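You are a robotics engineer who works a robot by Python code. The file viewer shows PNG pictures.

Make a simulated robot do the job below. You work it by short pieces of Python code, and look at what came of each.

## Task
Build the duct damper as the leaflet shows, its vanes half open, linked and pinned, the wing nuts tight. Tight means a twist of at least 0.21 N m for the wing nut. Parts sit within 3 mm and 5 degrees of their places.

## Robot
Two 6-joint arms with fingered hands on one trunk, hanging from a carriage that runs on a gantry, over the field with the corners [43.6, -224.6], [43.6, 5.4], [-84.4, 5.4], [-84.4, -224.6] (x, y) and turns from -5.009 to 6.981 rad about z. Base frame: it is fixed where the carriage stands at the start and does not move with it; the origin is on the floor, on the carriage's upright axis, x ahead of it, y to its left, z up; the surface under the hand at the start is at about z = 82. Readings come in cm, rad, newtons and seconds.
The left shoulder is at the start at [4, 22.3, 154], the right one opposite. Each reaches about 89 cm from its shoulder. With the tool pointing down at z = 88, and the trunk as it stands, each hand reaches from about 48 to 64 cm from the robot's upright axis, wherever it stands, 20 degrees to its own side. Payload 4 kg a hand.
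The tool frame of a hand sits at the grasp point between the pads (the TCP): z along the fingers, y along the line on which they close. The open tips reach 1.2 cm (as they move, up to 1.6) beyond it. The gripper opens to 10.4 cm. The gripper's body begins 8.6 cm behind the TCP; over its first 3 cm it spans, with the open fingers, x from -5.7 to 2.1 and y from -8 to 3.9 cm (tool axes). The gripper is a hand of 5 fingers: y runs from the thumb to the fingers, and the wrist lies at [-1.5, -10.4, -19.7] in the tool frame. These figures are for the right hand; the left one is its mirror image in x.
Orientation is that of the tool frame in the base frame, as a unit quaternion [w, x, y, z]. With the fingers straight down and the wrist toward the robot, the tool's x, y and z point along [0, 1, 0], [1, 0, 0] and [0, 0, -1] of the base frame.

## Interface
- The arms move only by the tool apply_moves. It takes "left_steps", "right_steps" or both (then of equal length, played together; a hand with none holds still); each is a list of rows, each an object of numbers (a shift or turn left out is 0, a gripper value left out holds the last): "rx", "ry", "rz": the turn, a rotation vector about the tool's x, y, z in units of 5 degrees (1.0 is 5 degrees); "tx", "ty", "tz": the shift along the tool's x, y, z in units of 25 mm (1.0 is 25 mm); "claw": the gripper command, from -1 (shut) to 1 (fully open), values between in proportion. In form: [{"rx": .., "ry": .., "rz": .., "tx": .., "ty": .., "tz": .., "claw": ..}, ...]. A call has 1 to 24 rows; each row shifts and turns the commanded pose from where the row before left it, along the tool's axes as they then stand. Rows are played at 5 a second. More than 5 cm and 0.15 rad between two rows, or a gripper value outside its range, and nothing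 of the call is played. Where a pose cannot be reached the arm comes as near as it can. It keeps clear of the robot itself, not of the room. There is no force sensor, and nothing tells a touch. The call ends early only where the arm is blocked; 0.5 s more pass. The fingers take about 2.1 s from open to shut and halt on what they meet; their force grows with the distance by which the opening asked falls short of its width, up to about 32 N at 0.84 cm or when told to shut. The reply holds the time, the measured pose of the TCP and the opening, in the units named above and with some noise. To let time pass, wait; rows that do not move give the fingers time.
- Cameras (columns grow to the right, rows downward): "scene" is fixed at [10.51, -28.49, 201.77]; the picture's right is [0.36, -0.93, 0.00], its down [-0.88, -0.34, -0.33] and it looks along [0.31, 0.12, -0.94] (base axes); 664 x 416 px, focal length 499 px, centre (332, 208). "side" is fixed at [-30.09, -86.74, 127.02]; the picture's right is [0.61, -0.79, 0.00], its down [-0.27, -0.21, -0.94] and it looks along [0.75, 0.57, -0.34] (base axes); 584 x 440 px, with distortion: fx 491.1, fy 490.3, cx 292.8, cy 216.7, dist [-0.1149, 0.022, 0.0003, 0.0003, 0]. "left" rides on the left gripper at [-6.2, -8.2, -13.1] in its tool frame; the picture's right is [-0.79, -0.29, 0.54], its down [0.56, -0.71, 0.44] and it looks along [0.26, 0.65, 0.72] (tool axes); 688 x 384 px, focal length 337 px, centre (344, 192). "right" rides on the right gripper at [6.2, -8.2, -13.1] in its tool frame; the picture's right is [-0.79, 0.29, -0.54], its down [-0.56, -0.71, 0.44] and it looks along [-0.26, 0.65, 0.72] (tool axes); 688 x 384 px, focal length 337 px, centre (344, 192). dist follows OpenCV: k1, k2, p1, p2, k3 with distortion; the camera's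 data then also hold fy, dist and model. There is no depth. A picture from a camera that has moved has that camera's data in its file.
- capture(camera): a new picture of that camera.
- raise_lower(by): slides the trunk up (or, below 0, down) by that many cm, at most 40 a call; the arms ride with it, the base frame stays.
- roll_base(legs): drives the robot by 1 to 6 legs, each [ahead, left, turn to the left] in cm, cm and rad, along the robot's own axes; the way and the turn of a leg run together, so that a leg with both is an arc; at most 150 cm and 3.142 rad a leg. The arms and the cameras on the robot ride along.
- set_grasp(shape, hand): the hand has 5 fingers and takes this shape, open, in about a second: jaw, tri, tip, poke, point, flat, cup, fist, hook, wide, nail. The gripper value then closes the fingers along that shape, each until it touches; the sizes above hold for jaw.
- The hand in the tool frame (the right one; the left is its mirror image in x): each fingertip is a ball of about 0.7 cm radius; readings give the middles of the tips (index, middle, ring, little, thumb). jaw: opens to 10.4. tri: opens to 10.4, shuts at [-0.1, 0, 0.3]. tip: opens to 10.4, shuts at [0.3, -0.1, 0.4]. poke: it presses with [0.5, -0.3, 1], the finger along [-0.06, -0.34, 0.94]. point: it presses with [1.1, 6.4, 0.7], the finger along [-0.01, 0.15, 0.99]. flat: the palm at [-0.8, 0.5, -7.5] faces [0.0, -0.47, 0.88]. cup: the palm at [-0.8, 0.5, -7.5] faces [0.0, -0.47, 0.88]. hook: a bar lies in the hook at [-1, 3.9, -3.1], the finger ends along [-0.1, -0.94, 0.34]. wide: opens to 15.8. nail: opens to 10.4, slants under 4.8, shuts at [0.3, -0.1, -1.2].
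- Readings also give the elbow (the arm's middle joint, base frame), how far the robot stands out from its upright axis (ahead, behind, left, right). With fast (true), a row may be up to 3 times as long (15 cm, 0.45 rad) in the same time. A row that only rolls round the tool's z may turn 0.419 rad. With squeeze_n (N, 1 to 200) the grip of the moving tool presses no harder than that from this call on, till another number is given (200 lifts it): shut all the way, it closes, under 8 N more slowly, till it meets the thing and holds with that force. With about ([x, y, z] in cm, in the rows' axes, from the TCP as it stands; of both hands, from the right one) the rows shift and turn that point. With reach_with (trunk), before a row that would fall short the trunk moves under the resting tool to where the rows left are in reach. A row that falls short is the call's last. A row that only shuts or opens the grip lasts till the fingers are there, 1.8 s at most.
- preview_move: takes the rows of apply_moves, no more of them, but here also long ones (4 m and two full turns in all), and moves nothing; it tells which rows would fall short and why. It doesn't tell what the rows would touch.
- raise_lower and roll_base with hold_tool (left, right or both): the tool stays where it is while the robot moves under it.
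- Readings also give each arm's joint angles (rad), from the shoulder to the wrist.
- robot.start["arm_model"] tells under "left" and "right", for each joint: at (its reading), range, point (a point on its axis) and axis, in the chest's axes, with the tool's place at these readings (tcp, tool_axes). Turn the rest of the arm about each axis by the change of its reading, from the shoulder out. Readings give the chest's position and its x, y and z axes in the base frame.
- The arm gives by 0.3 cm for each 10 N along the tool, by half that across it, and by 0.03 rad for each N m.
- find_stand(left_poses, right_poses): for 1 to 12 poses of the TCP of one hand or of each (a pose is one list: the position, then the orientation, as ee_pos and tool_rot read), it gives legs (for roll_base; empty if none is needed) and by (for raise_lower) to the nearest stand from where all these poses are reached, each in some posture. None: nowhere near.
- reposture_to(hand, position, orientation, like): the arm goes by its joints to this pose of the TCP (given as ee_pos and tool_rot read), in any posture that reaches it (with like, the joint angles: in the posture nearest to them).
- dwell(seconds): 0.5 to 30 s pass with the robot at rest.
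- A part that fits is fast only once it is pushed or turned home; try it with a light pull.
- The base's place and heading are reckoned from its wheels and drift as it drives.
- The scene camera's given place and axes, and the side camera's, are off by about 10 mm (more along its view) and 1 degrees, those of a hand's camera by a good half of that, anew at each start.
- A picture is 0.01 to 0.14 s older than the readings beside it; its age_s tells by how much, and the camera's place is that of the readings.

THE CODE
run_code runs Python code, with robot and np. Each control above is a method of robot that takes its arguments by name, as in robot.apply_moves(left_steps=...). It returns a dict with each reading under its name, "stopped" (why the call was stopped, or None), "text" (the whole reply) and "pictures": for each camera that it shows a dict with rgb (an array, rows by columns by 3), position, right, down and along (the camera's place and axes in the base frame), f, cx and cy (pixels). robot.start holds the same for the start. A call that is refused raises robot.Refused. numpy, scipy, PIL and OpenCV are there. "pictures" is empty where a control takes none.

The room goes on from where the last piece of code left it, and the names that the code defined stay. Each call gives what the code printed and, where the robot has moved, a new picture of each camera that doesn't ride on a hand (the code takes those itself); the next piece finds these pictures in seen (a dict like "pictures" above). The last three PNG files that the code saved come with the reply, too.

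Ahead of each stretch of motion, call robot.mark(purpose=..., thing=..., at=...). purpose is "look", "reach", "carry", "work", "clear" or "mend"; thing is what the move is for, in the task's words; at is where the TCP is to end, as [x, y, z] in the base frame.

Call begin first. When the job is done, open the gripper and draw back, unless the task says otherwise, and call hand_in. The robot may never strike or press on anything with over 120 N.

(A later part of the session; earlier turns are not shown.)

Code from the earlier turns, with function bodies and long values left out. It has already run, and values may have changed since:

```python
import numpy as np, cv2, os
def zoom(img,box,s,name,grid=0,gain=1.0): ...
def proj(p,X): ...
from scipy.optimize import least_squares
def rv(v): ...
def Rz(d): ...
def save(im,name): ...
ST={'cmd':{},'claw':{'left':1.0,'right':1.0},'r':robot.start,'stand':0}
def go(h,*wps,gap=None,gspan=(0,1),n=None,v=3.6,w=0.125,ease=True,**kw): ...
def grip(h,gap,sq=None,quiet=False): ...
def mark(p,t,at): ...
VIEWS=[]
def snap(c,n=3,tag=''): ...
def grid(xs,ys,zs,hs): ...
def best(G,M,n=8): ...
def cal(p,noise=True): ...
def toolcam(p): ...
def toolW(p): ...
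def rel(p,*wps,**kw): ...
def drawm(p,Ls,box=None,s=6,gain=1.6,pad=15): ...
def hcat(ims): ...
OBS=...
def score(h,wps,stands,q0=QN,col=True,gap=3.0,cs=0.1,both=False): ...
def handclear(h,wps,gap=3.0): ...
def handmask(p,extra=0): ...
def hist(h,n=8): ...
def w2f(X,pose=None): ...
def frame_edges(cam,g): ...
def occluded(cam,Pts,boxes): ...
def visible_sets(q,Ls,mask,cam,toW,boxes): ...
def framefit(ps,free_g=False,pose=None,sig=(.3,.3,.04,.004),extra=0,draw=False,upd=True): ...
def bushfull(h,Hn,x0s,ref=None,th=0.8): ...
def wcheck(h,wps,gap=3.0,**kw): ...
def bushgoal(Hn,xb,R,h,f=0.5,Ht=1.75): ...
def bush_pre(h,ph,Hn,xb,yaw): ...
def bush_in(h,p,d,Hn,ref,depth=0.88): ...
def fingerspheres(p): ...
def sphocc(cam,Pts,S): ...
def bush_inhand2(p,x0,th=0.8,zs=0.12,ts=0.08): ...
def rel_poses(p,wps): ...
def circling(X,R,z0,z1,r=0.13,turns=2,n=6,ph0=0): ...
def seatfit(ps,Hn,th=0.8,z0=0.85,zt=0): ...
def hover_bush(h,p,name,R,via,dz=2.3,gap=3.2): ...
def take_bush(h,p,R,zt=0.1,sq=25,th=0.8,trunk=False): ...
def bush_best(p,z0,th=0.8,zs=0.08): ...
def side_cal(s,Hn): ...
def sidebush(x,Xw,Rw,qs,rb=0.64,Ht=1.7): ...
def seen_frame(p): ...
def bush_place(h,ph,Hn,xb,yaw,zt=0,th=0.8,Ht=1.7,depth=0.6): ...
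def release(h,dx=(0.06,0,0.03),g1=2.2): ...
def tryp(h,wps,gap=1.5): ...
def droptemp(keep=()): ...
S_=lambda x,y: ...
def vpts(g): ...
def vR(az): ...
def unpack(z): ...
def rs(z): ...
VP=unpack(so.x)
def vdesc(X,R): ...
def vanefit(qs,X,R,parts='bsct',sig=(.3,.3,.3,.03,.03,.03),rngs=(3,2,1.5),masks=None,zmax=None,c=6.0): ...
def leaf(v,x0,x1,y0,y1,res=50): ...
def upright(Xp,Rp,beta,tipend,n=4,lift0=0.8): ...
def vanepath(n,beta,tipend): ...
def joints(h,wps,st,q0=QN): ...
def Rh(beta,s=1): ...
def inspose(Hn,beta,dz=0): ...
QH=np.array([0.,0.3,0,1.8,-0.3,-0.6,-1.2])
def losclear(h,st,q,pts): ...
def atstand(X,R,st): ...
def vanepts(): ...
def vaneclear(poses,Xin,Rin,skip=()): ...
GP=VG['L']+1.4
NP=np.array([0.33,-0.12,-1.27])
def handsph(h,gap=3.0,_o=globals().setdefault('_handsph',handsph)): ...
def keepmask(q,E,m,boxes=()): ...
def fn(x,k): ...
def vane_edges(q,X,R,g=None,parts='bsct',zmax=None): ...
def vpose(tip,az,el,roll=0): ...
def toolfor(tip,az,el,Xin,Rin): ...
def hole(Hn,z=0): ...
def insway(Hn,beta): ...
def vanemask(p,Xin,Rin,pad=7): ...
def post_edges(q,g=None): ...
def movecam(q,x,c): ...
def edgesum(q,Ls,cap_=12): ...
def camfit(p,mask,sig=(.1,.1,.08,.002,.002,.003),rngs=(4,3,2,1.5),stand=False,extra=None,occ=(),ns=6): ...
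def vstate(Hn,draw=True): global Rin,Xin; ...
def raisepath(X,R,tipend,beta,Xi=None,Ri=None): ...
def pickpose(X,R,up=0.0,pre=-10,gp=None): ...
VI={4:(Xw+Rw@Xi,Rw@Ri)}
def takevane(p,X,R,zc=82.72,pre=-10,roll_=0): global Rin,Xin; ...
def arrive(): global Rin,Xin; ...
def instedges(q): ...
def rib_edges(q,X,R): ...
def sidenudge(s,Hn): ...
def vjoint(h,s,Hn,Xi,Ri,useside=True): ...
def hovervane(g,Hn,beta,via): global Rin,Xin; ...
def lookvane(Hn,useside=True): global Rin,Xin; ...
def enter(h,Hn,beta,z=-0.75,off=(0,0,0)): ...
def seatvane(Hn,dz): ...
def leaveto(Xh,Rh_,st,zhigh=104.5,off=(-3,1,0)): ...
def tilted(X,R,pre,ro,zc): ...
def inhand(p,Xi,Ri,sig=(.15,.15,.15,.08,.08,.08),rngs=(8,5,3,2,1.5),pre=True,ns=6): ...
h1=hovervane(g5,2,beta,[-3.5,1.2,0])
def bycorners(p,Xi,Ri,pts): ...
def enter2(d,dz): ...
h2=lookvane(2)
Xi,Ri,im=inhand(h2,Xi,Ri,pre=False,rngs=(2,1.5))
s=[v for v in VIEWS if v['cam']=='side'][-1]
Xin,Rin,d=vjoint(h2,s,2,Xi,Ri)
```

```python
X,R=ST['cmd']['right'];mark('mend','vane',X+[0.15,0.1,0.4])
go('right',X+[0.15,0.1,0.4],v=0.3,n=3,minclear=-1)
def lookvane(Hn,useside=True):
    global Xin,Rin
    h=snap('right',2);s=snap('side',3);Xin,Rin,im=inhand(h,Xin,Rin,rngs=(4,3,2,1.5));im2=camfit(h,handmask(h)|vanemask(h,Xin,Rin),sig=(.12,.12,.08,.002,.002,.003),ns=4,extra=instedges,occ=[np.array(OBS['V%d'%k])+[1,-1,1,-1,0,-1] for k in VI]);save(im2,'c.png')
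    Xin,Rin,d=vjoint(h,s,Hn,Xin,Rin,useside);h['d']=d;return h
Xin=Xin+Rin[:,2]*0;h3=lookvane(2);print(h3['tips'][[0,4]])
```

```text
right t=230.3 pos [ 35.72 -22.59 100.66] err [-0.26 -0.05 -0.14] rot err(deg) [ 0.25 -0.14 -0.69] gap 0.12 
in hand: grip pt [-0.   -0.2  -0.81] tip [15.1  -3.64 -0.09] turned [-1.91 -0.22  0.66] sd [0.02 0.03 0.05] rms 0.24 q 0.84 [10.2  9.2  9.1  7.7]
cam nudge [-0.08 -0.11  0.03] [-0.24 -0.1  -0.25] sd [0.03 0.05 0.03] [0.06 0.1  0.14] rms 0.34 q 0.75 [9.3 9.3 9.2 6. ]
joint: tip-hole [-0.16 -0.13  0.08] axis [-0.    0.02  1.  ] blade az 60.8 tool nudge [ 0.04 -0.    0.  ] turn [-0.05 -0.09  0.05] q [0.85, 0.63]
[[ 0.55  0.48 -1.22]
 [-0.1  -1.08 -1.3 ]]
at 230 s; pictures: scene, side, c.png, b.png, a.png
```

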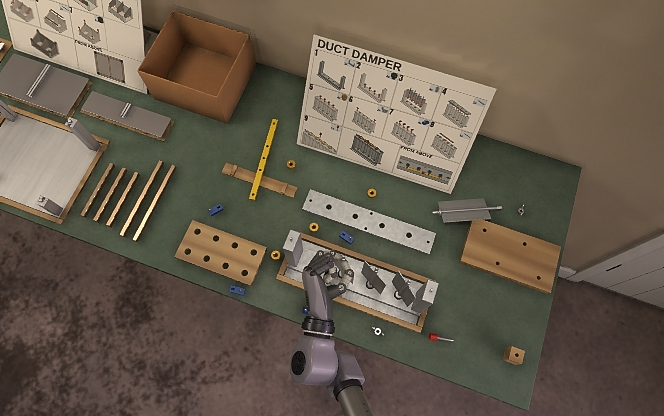

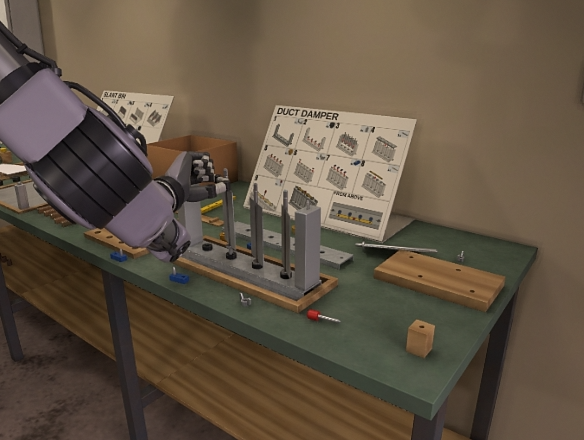

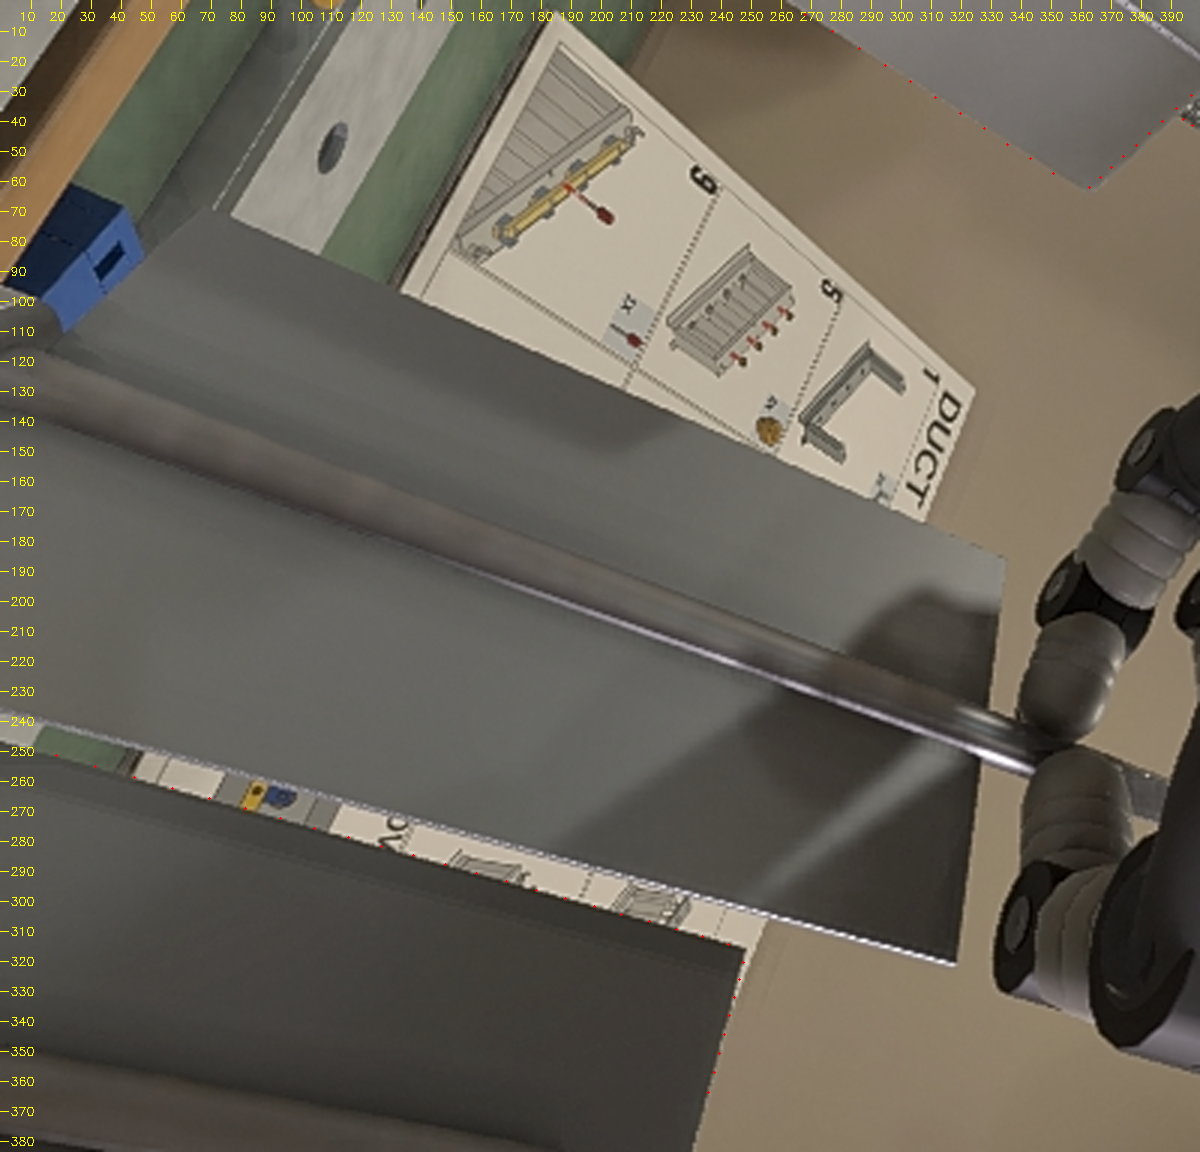

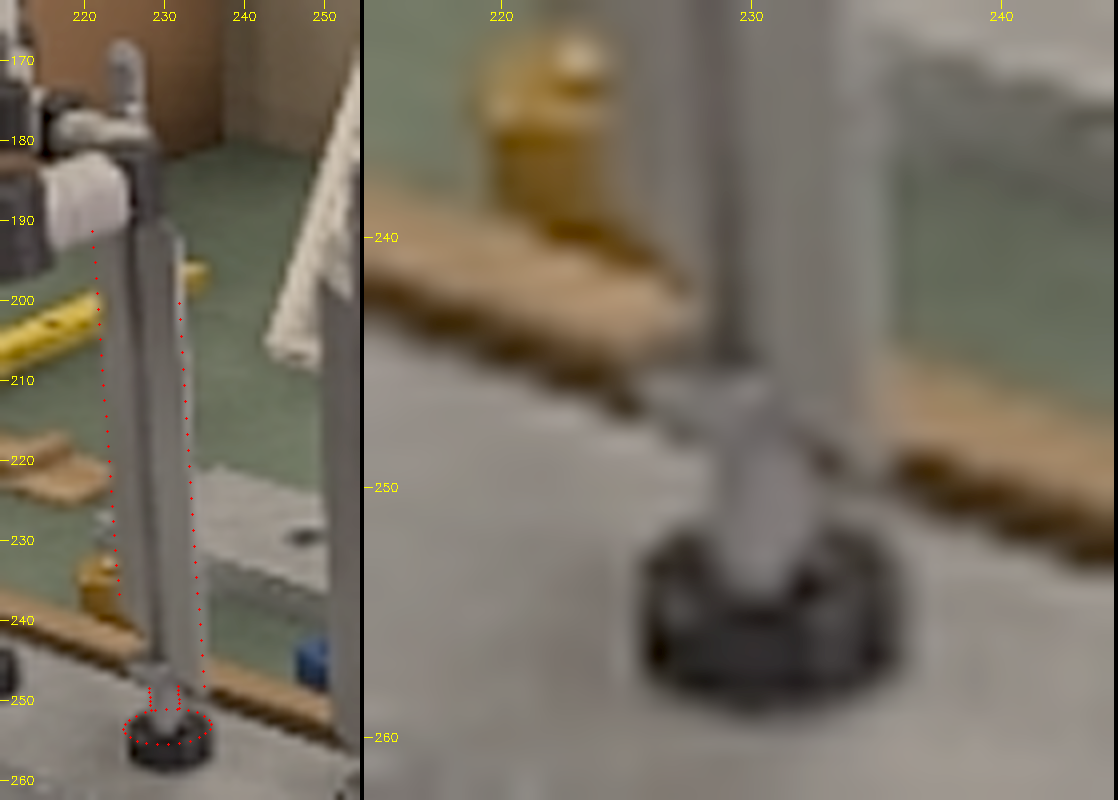

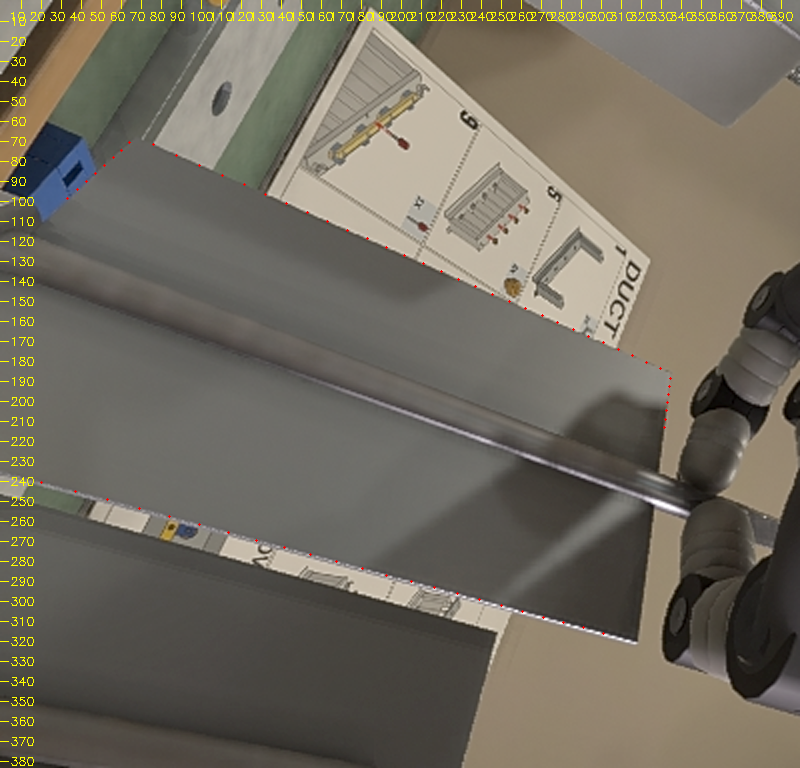

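```python
X,R=ST['cmd']['right'];mark('carry','vane',X+[0.22,0.17,-0.6])
go('right',X+[0.22,0.17,0.12],v=0.3,n=2,quiet=True,minclear=-1);go('right',X+[0.22,0.17,-0.6],v=0.3,n=4,minclear=-1)
h4=lookvane(2);print(h4['tips'][[0,4]])
```

```text
right t=232.4 pos [ 35.93 -22.49 100.1 ] err [-0.27 -0.12 -0.1 ] rot err(deg) [ 0.25 -0.14 -0.69] gap 0.23 
in hand: grip pt [ 0.06 -0.22 -0.81] tip [15.19 -3.49 -0.03] turned [-1.84  0.29  0.49] sd [0.02 0.03 0.04] rms 0.19 q 0.94 [10.4 10.4 10.3 10.3]
cam nudge [-0.08 -0.08  0.12] [-0.2  -0.1  -0.28] sd [0.02 0.04 0.03] [0.06 0.08 0.13] rms 0.34 q 0.72 [9.4 8.1 6.  5.9]
joint: tip-hole [ 0.24  0.13 -0.55] axis [-0.01  0.02  1.  ] blade az 62.6 tool nudge [ 0.01 -0.    0.  ] turn [-0.03 -0.13  0.06] q [0.88, 0.66]
[[ 0.55  0.48 -1.22]
 [-0.04 -1.15 -1.34]]
at 232 s; pictures: scene, side, c.png, b.png, a.png
```

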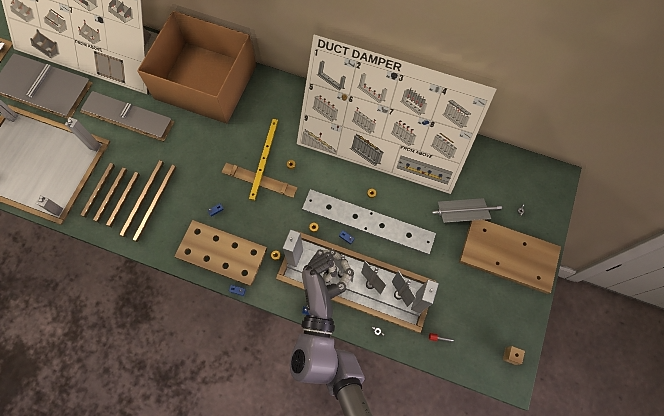

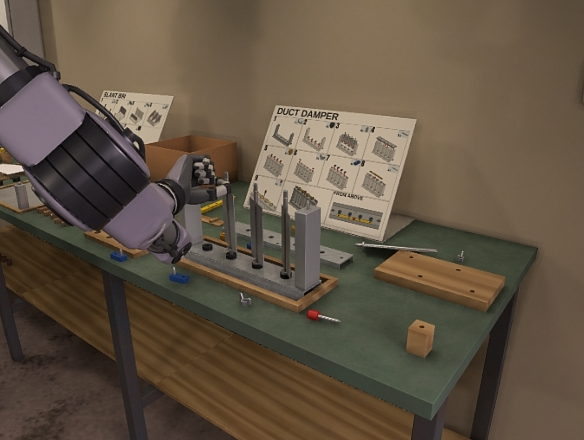

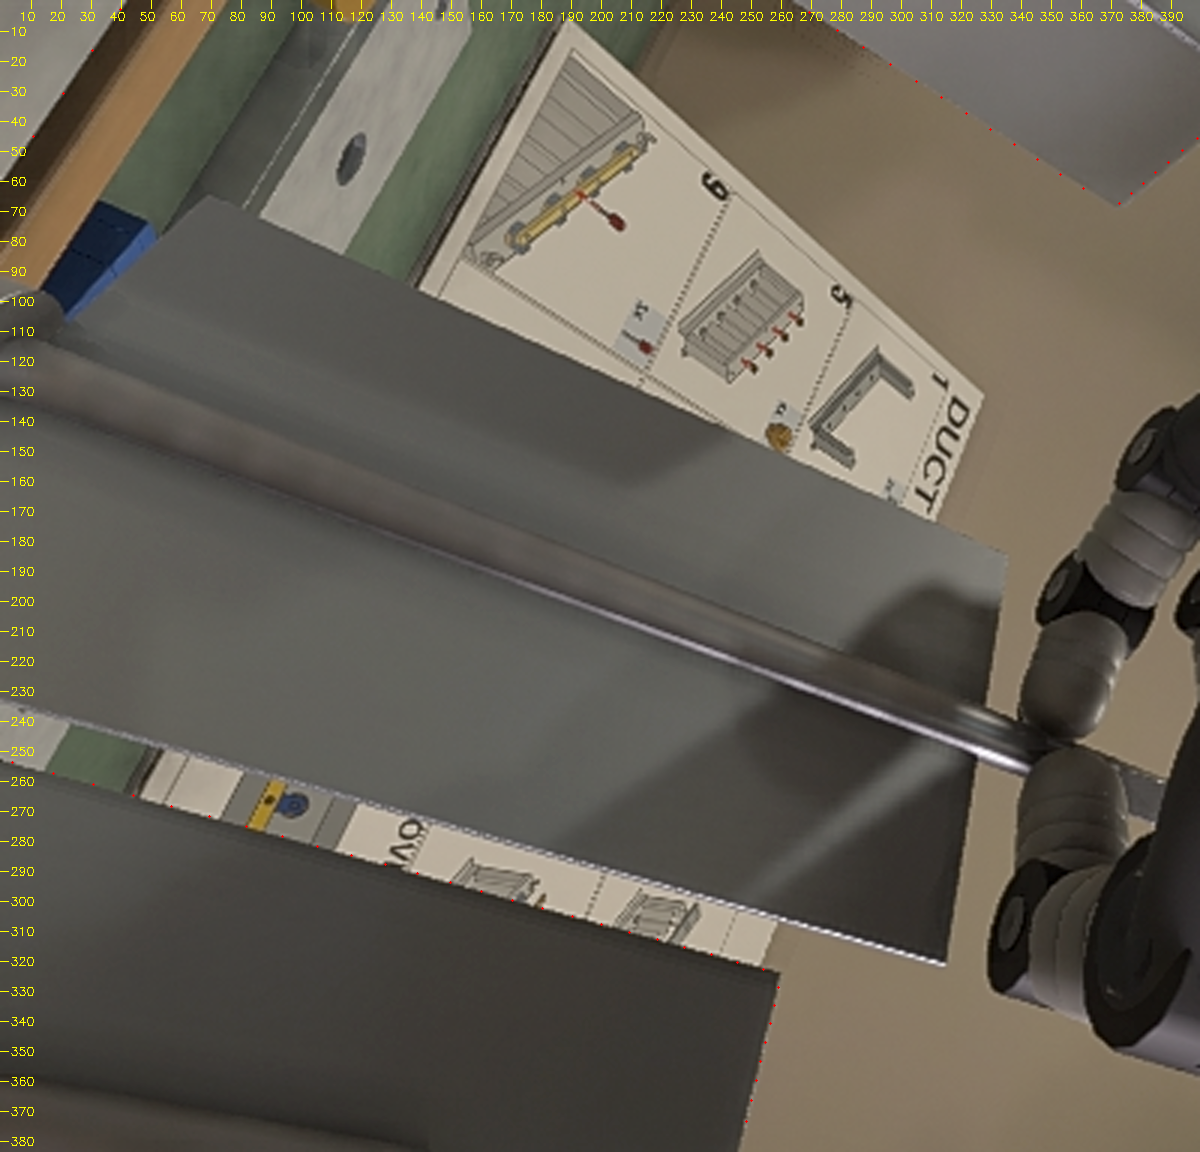

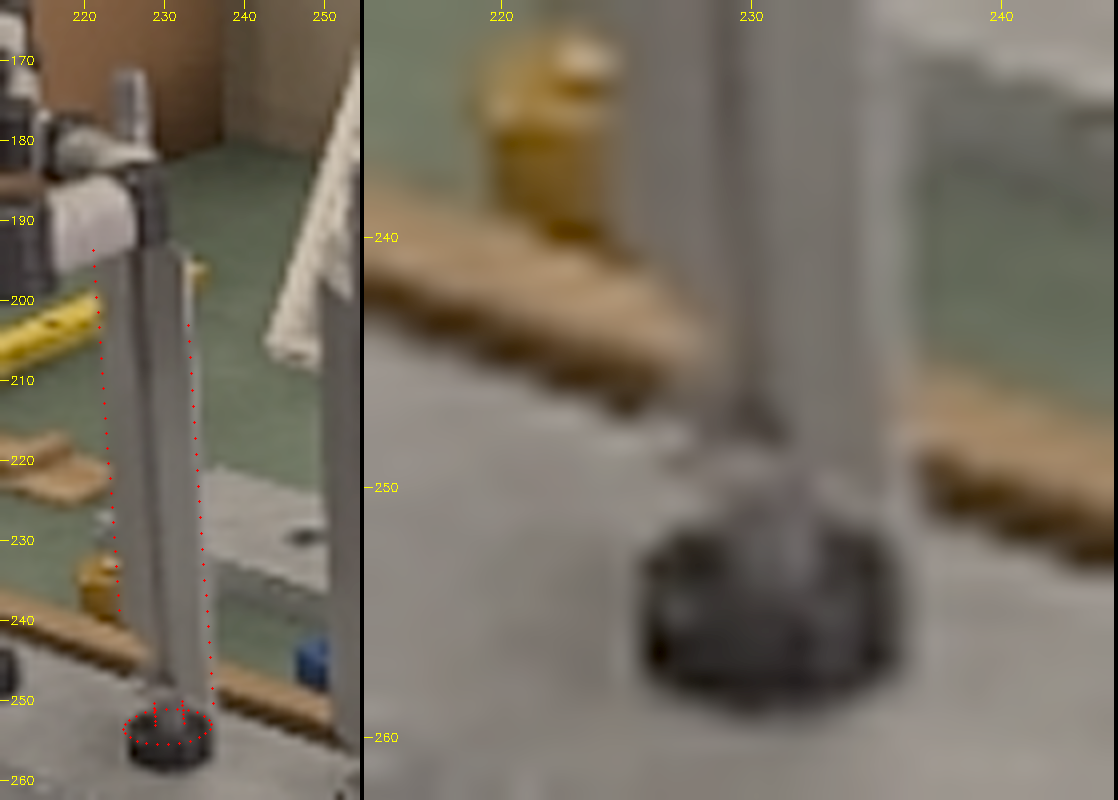

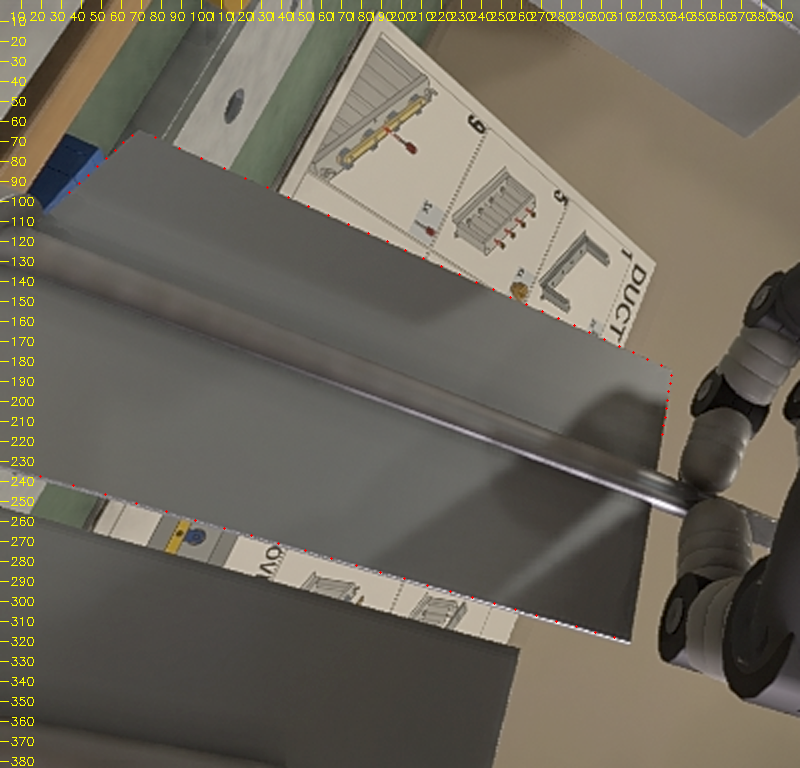

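```python
def seatvane(Hn,dz,dxy=(0,0),gap=2.0,back=None):
    X,R=ST['cmd']['right'];go('right',X+[dxy[0],dxy[1],-dz],v=0.4,n=4,quiet=True,minclear=-1)
    back=-R[:,2]*4+[0,0,1.5] if back is None else np.array(back,float)
    mark('clear','vane',X+back);grip('right',gap,quiet=True)
    X,R=ST['cmd']['right'];go('right',X+back,v=2.0,minclear=-1)
    h=snap('right',2);Xi,Ri,im=inhand(h,Xin-R.T@back,Rin);camfit(h,handmask(h)|vanemask(h,Xi,Ri),sig=(.12,.12,.08,.002,.002,.003),ns=3,extra=instedges,occ=[np.array(OBS['V%d'%k])+[1,-1,1,-1,0,-1] for k in VI]);Xw,Rw=toolW(h);Xv,Rv=Xw+Rw@Xi,Rw@Ri
    az=np.degrees(np.arctan2(Rv[1,0],Rv[0,0]));print(Xv-hole(Hn),Rv[:,2],az);save(im,'b.png');VI[Hn]=(hole(Hn,0.5),Rz(az));H=hole(Hn);e=np.abs(Rv[:2,0])*3.41+0.15
    OBS['V%d'%Hn]=(H[0]-e[0],H[0]+e[0],H[1]-e[1],H[1]+e[1],85,97.8);OBS['S%d'%Hn]=(H[0]-.45,H[0]+.45,H[1]-.45,H[1]+.45,97,101.4)
seatvane(2,1.05,(0.05,-0.25))
sc=snap('scene');sd_=snap('side');qs=[cal(sc),cal(sd_)]
VP['v1'],ims=vanefit(qs,*VP['v1'],rngs=(3,2,1.5),sig=(.3,.3,.05,.02,.02,.02));save(hcat(ims+[zoom(sd_['rgb'],(190,170,330,300),6,None,10,1.4)]),'a.png')
```

```text
right t=236.5 pos [ 32.43 -21.16 100.81] err [-0.16 -0.15  0.01] rot err(deg) [ 0.25 -0.14 -0.69] gap 2.01 
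in hand: grip pt [ 1.52 -0.47  3.38] tip [16.67 -3.71  3.9 ] turned [-0.62  1.26  0.  ] sd [0.01 0.03 0.07] rms 0.32 q 0.81 [10.  10.  10.   9.9]
cam nudge [ 0.03 -0.08  0.02] [-0.17 -0.09 -0.17] sd [0.02 0.05 0.03] [0.06 0.08 0.14] rms 0.27 q 0.73 [10.4 10.4 10.4]
[0.32 0.04 0.5 ] [0.01 0.01 1.  ] 63.57842478708646
az -64.7 el -0.4 roll -19.6 tip [ 57.97 -38.26  83.6 ] top [ 65.53 -54.21  83.49] sd [0.03 0.02 0.02] [0.28 0.3  0.31] rms 0.35 q [0.75, 0.45]
at 236 s; pictures: scene, side, b.png, a.png
```

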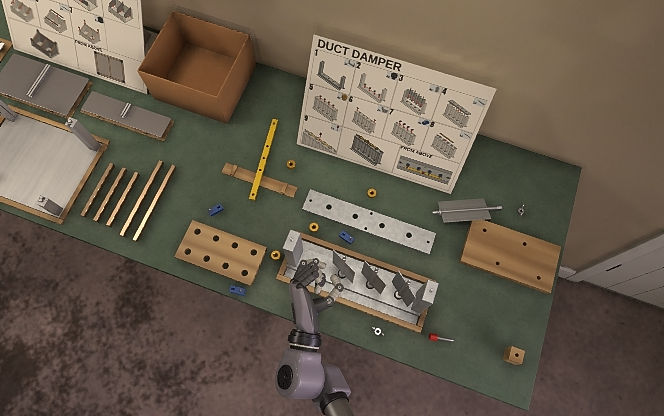

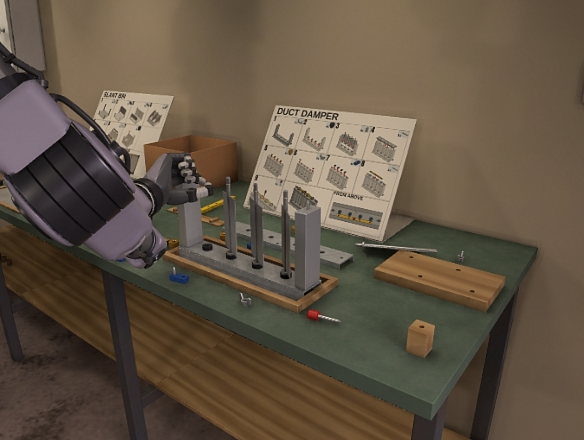

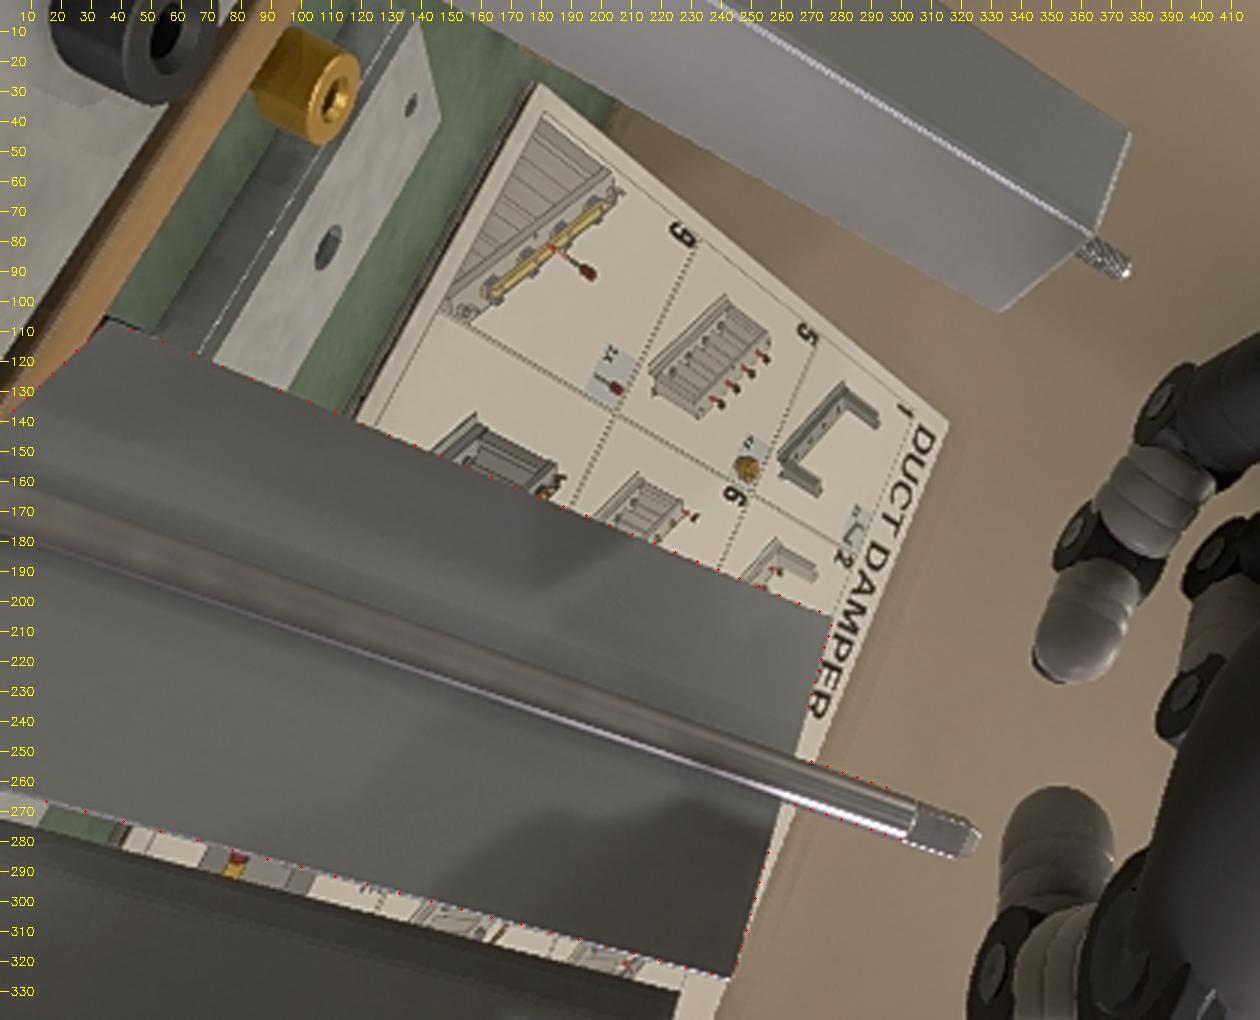

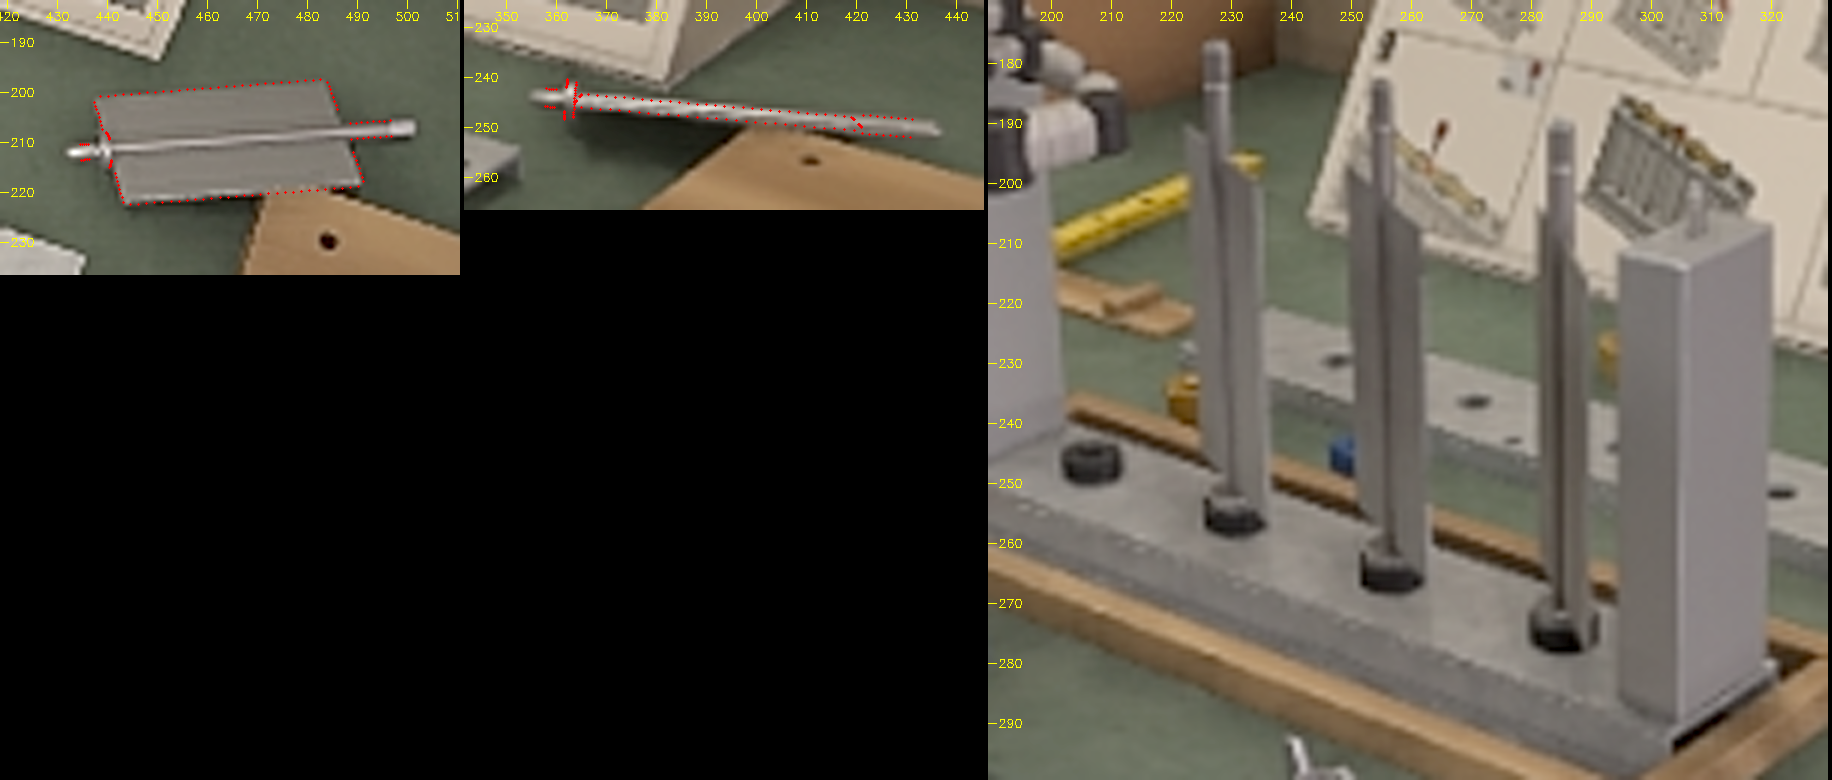

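```python
OBS['chan']=(47.4,53.2,-40.7,-7.4,82,83.55);OBS['w2']=(65,68.2,-60.6,-57.4,82,84.6);OBS['board']=(48.3,61,-70.5,-48,82,84.2)
X1,R1=VP['v1'];Xp,Rp=pickpose(X1,R1,0.3,-10);print(Xp,handclear('right',[(Xp+[0,0,5],Rp),(Xp,Rp)],2))
Xi0,Ri0=Rp.T@(X1-Xp),Rp.T@R1;tip0=X1-R1[:,2]*2.1;te=np.array([58.6,-40,82.4])
def v1path(b,Xi,Ri): return [toolfor(tip0+[0,0,-0.1],-64.7,8,Xi,Ri),toolfor([58.3,-39.2,82.9],-64,22,Xi,Ri),toolfor(te,-58,38,Xi,Ri),toolfor(te,-58+(b+58)*.5,53,Xi,Ri),toolfor(te,-58+(b+58)*.9,70,Xi,Ri),toolfor(te+[0,0,0.4],b,87,Xi,Ri),toolfor([57,-43,88],b,90,Xi,Ri),toolfor([50,-54,88],b-8,90,Xi,Ri)]
G=grid(range(-22,6,3),range(-80,-34,4),(140.2,),(52,60,68,76))
for b in(-5,5):
    wp=[(Xp+[0,0,22],Rp),(Xp,Rp)]+v1path(b,Xi0,Ri0);M=score('right',wp,G,np.array([0,.5,0,1.4,0.3,-1,0]));print(b,handclear('right',wp[2:],.8),vaneclear(wp[2:],Xi0,Ri0,('table',)),[(G[j].tolist(),round(float(M[j]),2)) for a in(52,60,68,76) for j in[np.where(G[:,3]==a,M,-9).argmax()]])
for b in(-15,-8):
    wp=[toolfor(hole(1,3)+[-8,0,0],b,90,Xin,Rin)]+insway(1,b)[1:];G2=grid(range(-42,-24,3),range(-24,4,3),(140.2,),(48,52,56,60));M=score('right',wp,G2,QH);print(b,handclear('right',wp,.3),handclear('right',wp,1.4))
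    for a in(48,52,56,60):
        j=np.where(G2[:,3]==a,M,-9).argmax();print(G2[j],round(M[j],2),round(losclear('right',G2[j],joints('right',wp,G2[j],QH)[-1,:7],[hole(1,z) for z in(0,8,14)]),1))
```

```text
[ 64.81 -52.55  82.53] (-0.32, 4, 9, 'board')
-5 (1.31, 12, 1, 'leaf3') (0.05, 17, 41, 'leaf1') [([2.0, -56.0, 140.2, 52.0], 0.28), ([-4.0, -68.0, 140.2, 60.0], 0.35), ([-7.0, -76.0, 140.2, 68.0], 0.4), ([-10.0, -80.0, 140.2, 76.0], 0.42)]
5 (1.18, 13, 1, 'leaf3') (0.03, 19, 41, 'leaf1') [([5.0, -56.0, 140.2, 52.0], 0.14), ([5.0, -64.0, 140.2, 60.0], 0.26), ([2.0, -72.0, 140.2, 68.0], 0.35), ([-1.0, -80.0, 140.2, 76.0], 0.42)]
-15 (-0.27, 8, 2, 'postL') (-0.23, 8, 1, 'postL')
[-30.  -12.  140.2  48. ] 0.53 2.4
[-33.  -15.  140.2  52. ] 0.56 1.9
[-33.  -18.  140.2  56. ] 0.58 0.1
[-36.  -21.  140.2  60. ] 0.63 -0.1
-8 (-0.13, 8, 2, 'postL') (-0.21, 8, 1, 'postL')
[-36.   -9.  140.2  48. ] 0.49 -0.2
[-33.  -15.  140.2  52. ] 0.52 -0.2
[-30.  -21.  140.2  56. ] 0.55 -3.7
[-30.  -24.  140.2  60. ] 0.58 -5.3
at 236 s; pictures: none, as the robot has not moved
```

```python
def v1pick(X,R):
    Xp,Rp=pickpose(X,R,0,-10,13.7);c=Xp+Rp@NP;Rp=rv(-R[:,2]*np.radians(12))@Rp;return c-Rp@(NP+[0,0,0.3]),Rp
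Xp,Rp=v1pick(X1,R1);print(Xp,Rp[2],handclear('right',[(Xp+[0,0,5],Rp),(Xp,Rp)],2))
Xi0,Ri0=Rp.T@(X1-Xp),Rp.T@R1;print(Ri0);te=np.array([58.0,-40.3,82.4])
def v1path(b,Xi,Ri): return [toolfor(tip0+[0,0,-0.1],-64.7,8,Xi,Ri),toolfor([58.1,-39.3,82.9],-66,22,Xi,Ri),toolfor(te,-66,40,Xi,Ri),toolfor(te,-52,56,Xi,Ri),toolfor(te,-28,72,Xi,Ri),toolfor(te+[0,0,0.4],b,87,Xi,Ri),toolfor([56.5,-44,88],b,90,Xi,Ri),toolfor([50,-54,88],b-10,90,Xi,Ri)]
wp=[(Xp+[0,0,22],Rp),(Xp,Rp)]+v1path(-5,Xi0,Ri0);G=grid(range(-14,6,2),range(-80,-54,3),(140.2,),(56,60,64));M=score('right',wp,G,np.array([0,.5,0,1.4,0.3,-1,0]));best(G,M,4);print(handclear('right',wp[2:],.8),vaneclear(wp[2:],Xi0,Ri0,('table',)))
```

```text
[ 64.75 -52.91  82.54] [-0.03 -0.2  -0.98] (0.5, 4, 9, 'board')
[[ 0.17  0.02 -0.98]
 [ 0.98  0.13  0.17]
 [ 0.13 -0.99  0.  ]]
[ -2.  -80.  140.2  56. ] -0.0
[ -8.  -80.  140.2  64. ] -0.01
[ -4.  -80.  140.2  60. ] -0.01
[ -6.  -77.  140.2  56. ] -0.01
(0.37, 19, 32, 'postR') (0.79, 0, 38, 'leaf0')
at 236 s; pictures: none, as the robot has not moved
```

```python
te=np.array([59.3,-43,82.4])
def v1path(b,Xi,Ri): return [toolfor(tip0+[0,0,-0.1],-64.7,8,Xi,Ri),toolfor([58.3,-39.2,82.9],-66,24,Xi,Ri),toolfor(te,-64,43,Xi,Ri),toolfor(te,-42,55,Xi,Ri),toolfor(te,-17,70,Xi,Ri),toolfor(te+[0,0,0.4],b,87,Xi,Ri),toolfor([57.5,-45,88],b,90,Xi,Ri),toolfor([50,-54,88],b-10,90,Xi,Ri)]
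wp=[(Xp+[0,0,22],Rp),(Xp,Rp)]+v1path(-8,Xi0,Ri0);G=grid(range(-14,8,2),range(-80,-44,3),(140.2,),(52,60,68));M,Cm=score('right',wp,G,np.array([0,.5,0,1.4,0.3,-1,0]),both=True);MM=np.minimum(M,Cm*.1)
for a in(52,60,68): j=np.where(G[:,3]==a,MM,-9).argmax();print(G[j],M[j].round(2),Cm[j].round(1))
print(handclear('right',wp[2:],.8),vaneclear(wp[2:],Xi0,Ri0,('table','board')),vaneclear(wp[3:],Xi0,Ri0,('table',)))
```

```text
[ -4.  -53.  140.2  52. ] 0.36 3.7
[-10.  -62.  140.2  60. ] 0.4 4.1
[-10.  -74.  140.2  68. ] 0.47 4.4
(1.88, 0, 9, 'board') (0.64, 19, 37, 'leaf0') (0.64, 14, 37, 'leaf0')
at 236 s; pictures: none, as the robot has not moved
```

```python
st=(-7,-58,56);print(score('right',wp,[(st[0],st[1],140.2,st[2])],np.array([0,.5,0,1.4,0.3,-1,0])))
mark('reach','vane',Xp)
p=leaveto(Xp+[0,0,4],Rp,st,off=(1,-1,0))
q=cal(p);VP['v1'],ims=vanefit([q],*VP['v1'],masks=[handmask(p)],rngs=(6,4,3,2,1.5),sig=(.3,.3,.15,.03,.03,.03));save(drawm(q,vane_edges(q,*VP['v1']),(0,0,688,384),2,1.2),'a.png')
```

```text
[0.38]
legs [[-16.72, -50.77, 0.07]] chest [ -7.31 -58.13 140.25] 56.53 [-7.12, -57.77, 0.987] None
left t=243.6 pos [-14.32   2.87 102.69] err [ 0.16 -0.23  0.04] rot err(deg) [ 0.35 -0.1  -0.38] gap 3.36 
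right t=243.6 pos [ 65.27 -53.42 104.45] err [-0.14 -0.07 -0.1 ] rot err(deg) [ 0.52 -0.12 -0.12] gap 2.01 
right t=245.6 pos [ 64.39 -53.08  86.42] err [-0.26 -0.1  -0.12] rot err(deg) [ 0.54 -0.04 -0.28] gap 2.01 
[]
n 315 median px 0.09 view rms [0.04 0.04 0.04] [0.04 0.05 0.06]
outliers []
[ 0.21  0.18 -0.  ]
az -65.6 el 0.0 roll -21.0 tip [ 58.33 -38.08  83.29] top [ 65.61 -54.16  83.3 ] sd [0.01 0.01 0.02] [0.22 0.16 0.09] rms 0.25 q [0.88]
at 246 s; pictures: scene, side, a.png
```

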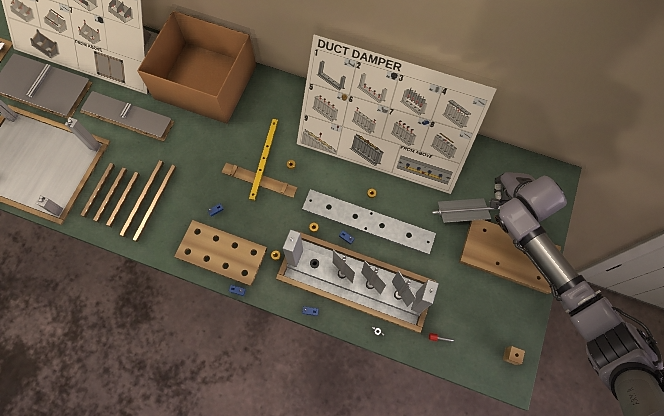

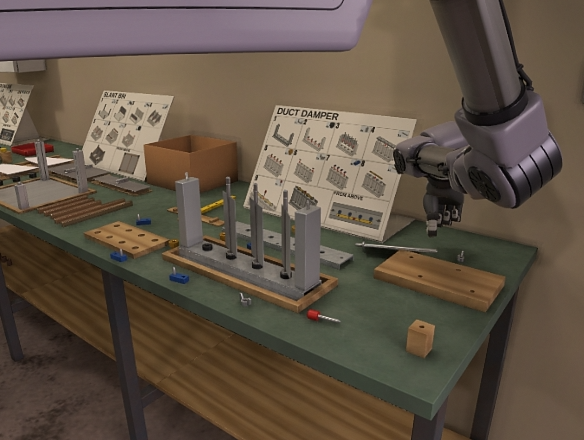

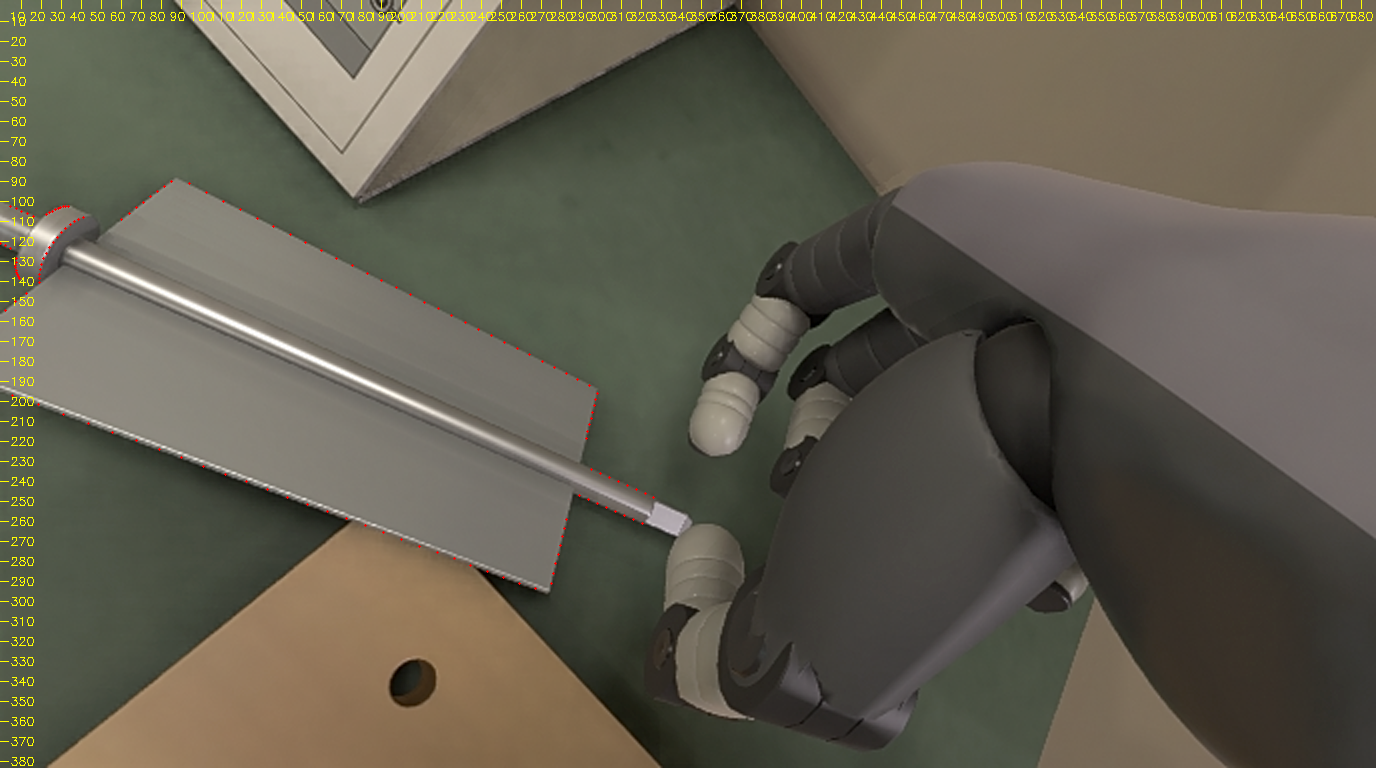

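```python
X1,R1=VP['v1'];Xp,Rp=v1pick(X1+[0,0,0.08],R1);mark('reach','vane',Xp)
rel(p,(Xp+[0,0,1.2],Rp),(Xp,Rp),v=1.5,minclear=-0.2)
a=snap('right');Xw,Rw=toolW(a);Xin,Rin,im=inhand(a,Rw.T@(X1-Xw),Rw.T@R1);print(vdesc(Xw+Rw@Xin,Rw@Rin));save(im,'a.png')
```

```text
right clearance 0.64 row 4 sphere 1 table
right t=247.0 pos [ 64.78 -52.69  82.54] err [-0.16  0.04  0.01] rot err(deg) [ 0.32 -0.09  0.03] gap 2.01 
in hand: grip pt [ 0.38 -0.37 -0.77] tip [15.64 -3.09 -0.78] turned [ 2.97  0.27 -1.54] sd [0.02 0.03 0.04] rms 0.23 q 0.88 [10.6 10.6 10.6 10.6]
az -65.3 el 0.0 roll -20.8 tip [ 58.25 -38.22  83.46] top [ 65.62 -54.26  83.47]
at 247 s; pictures: scene, side, a.png
```

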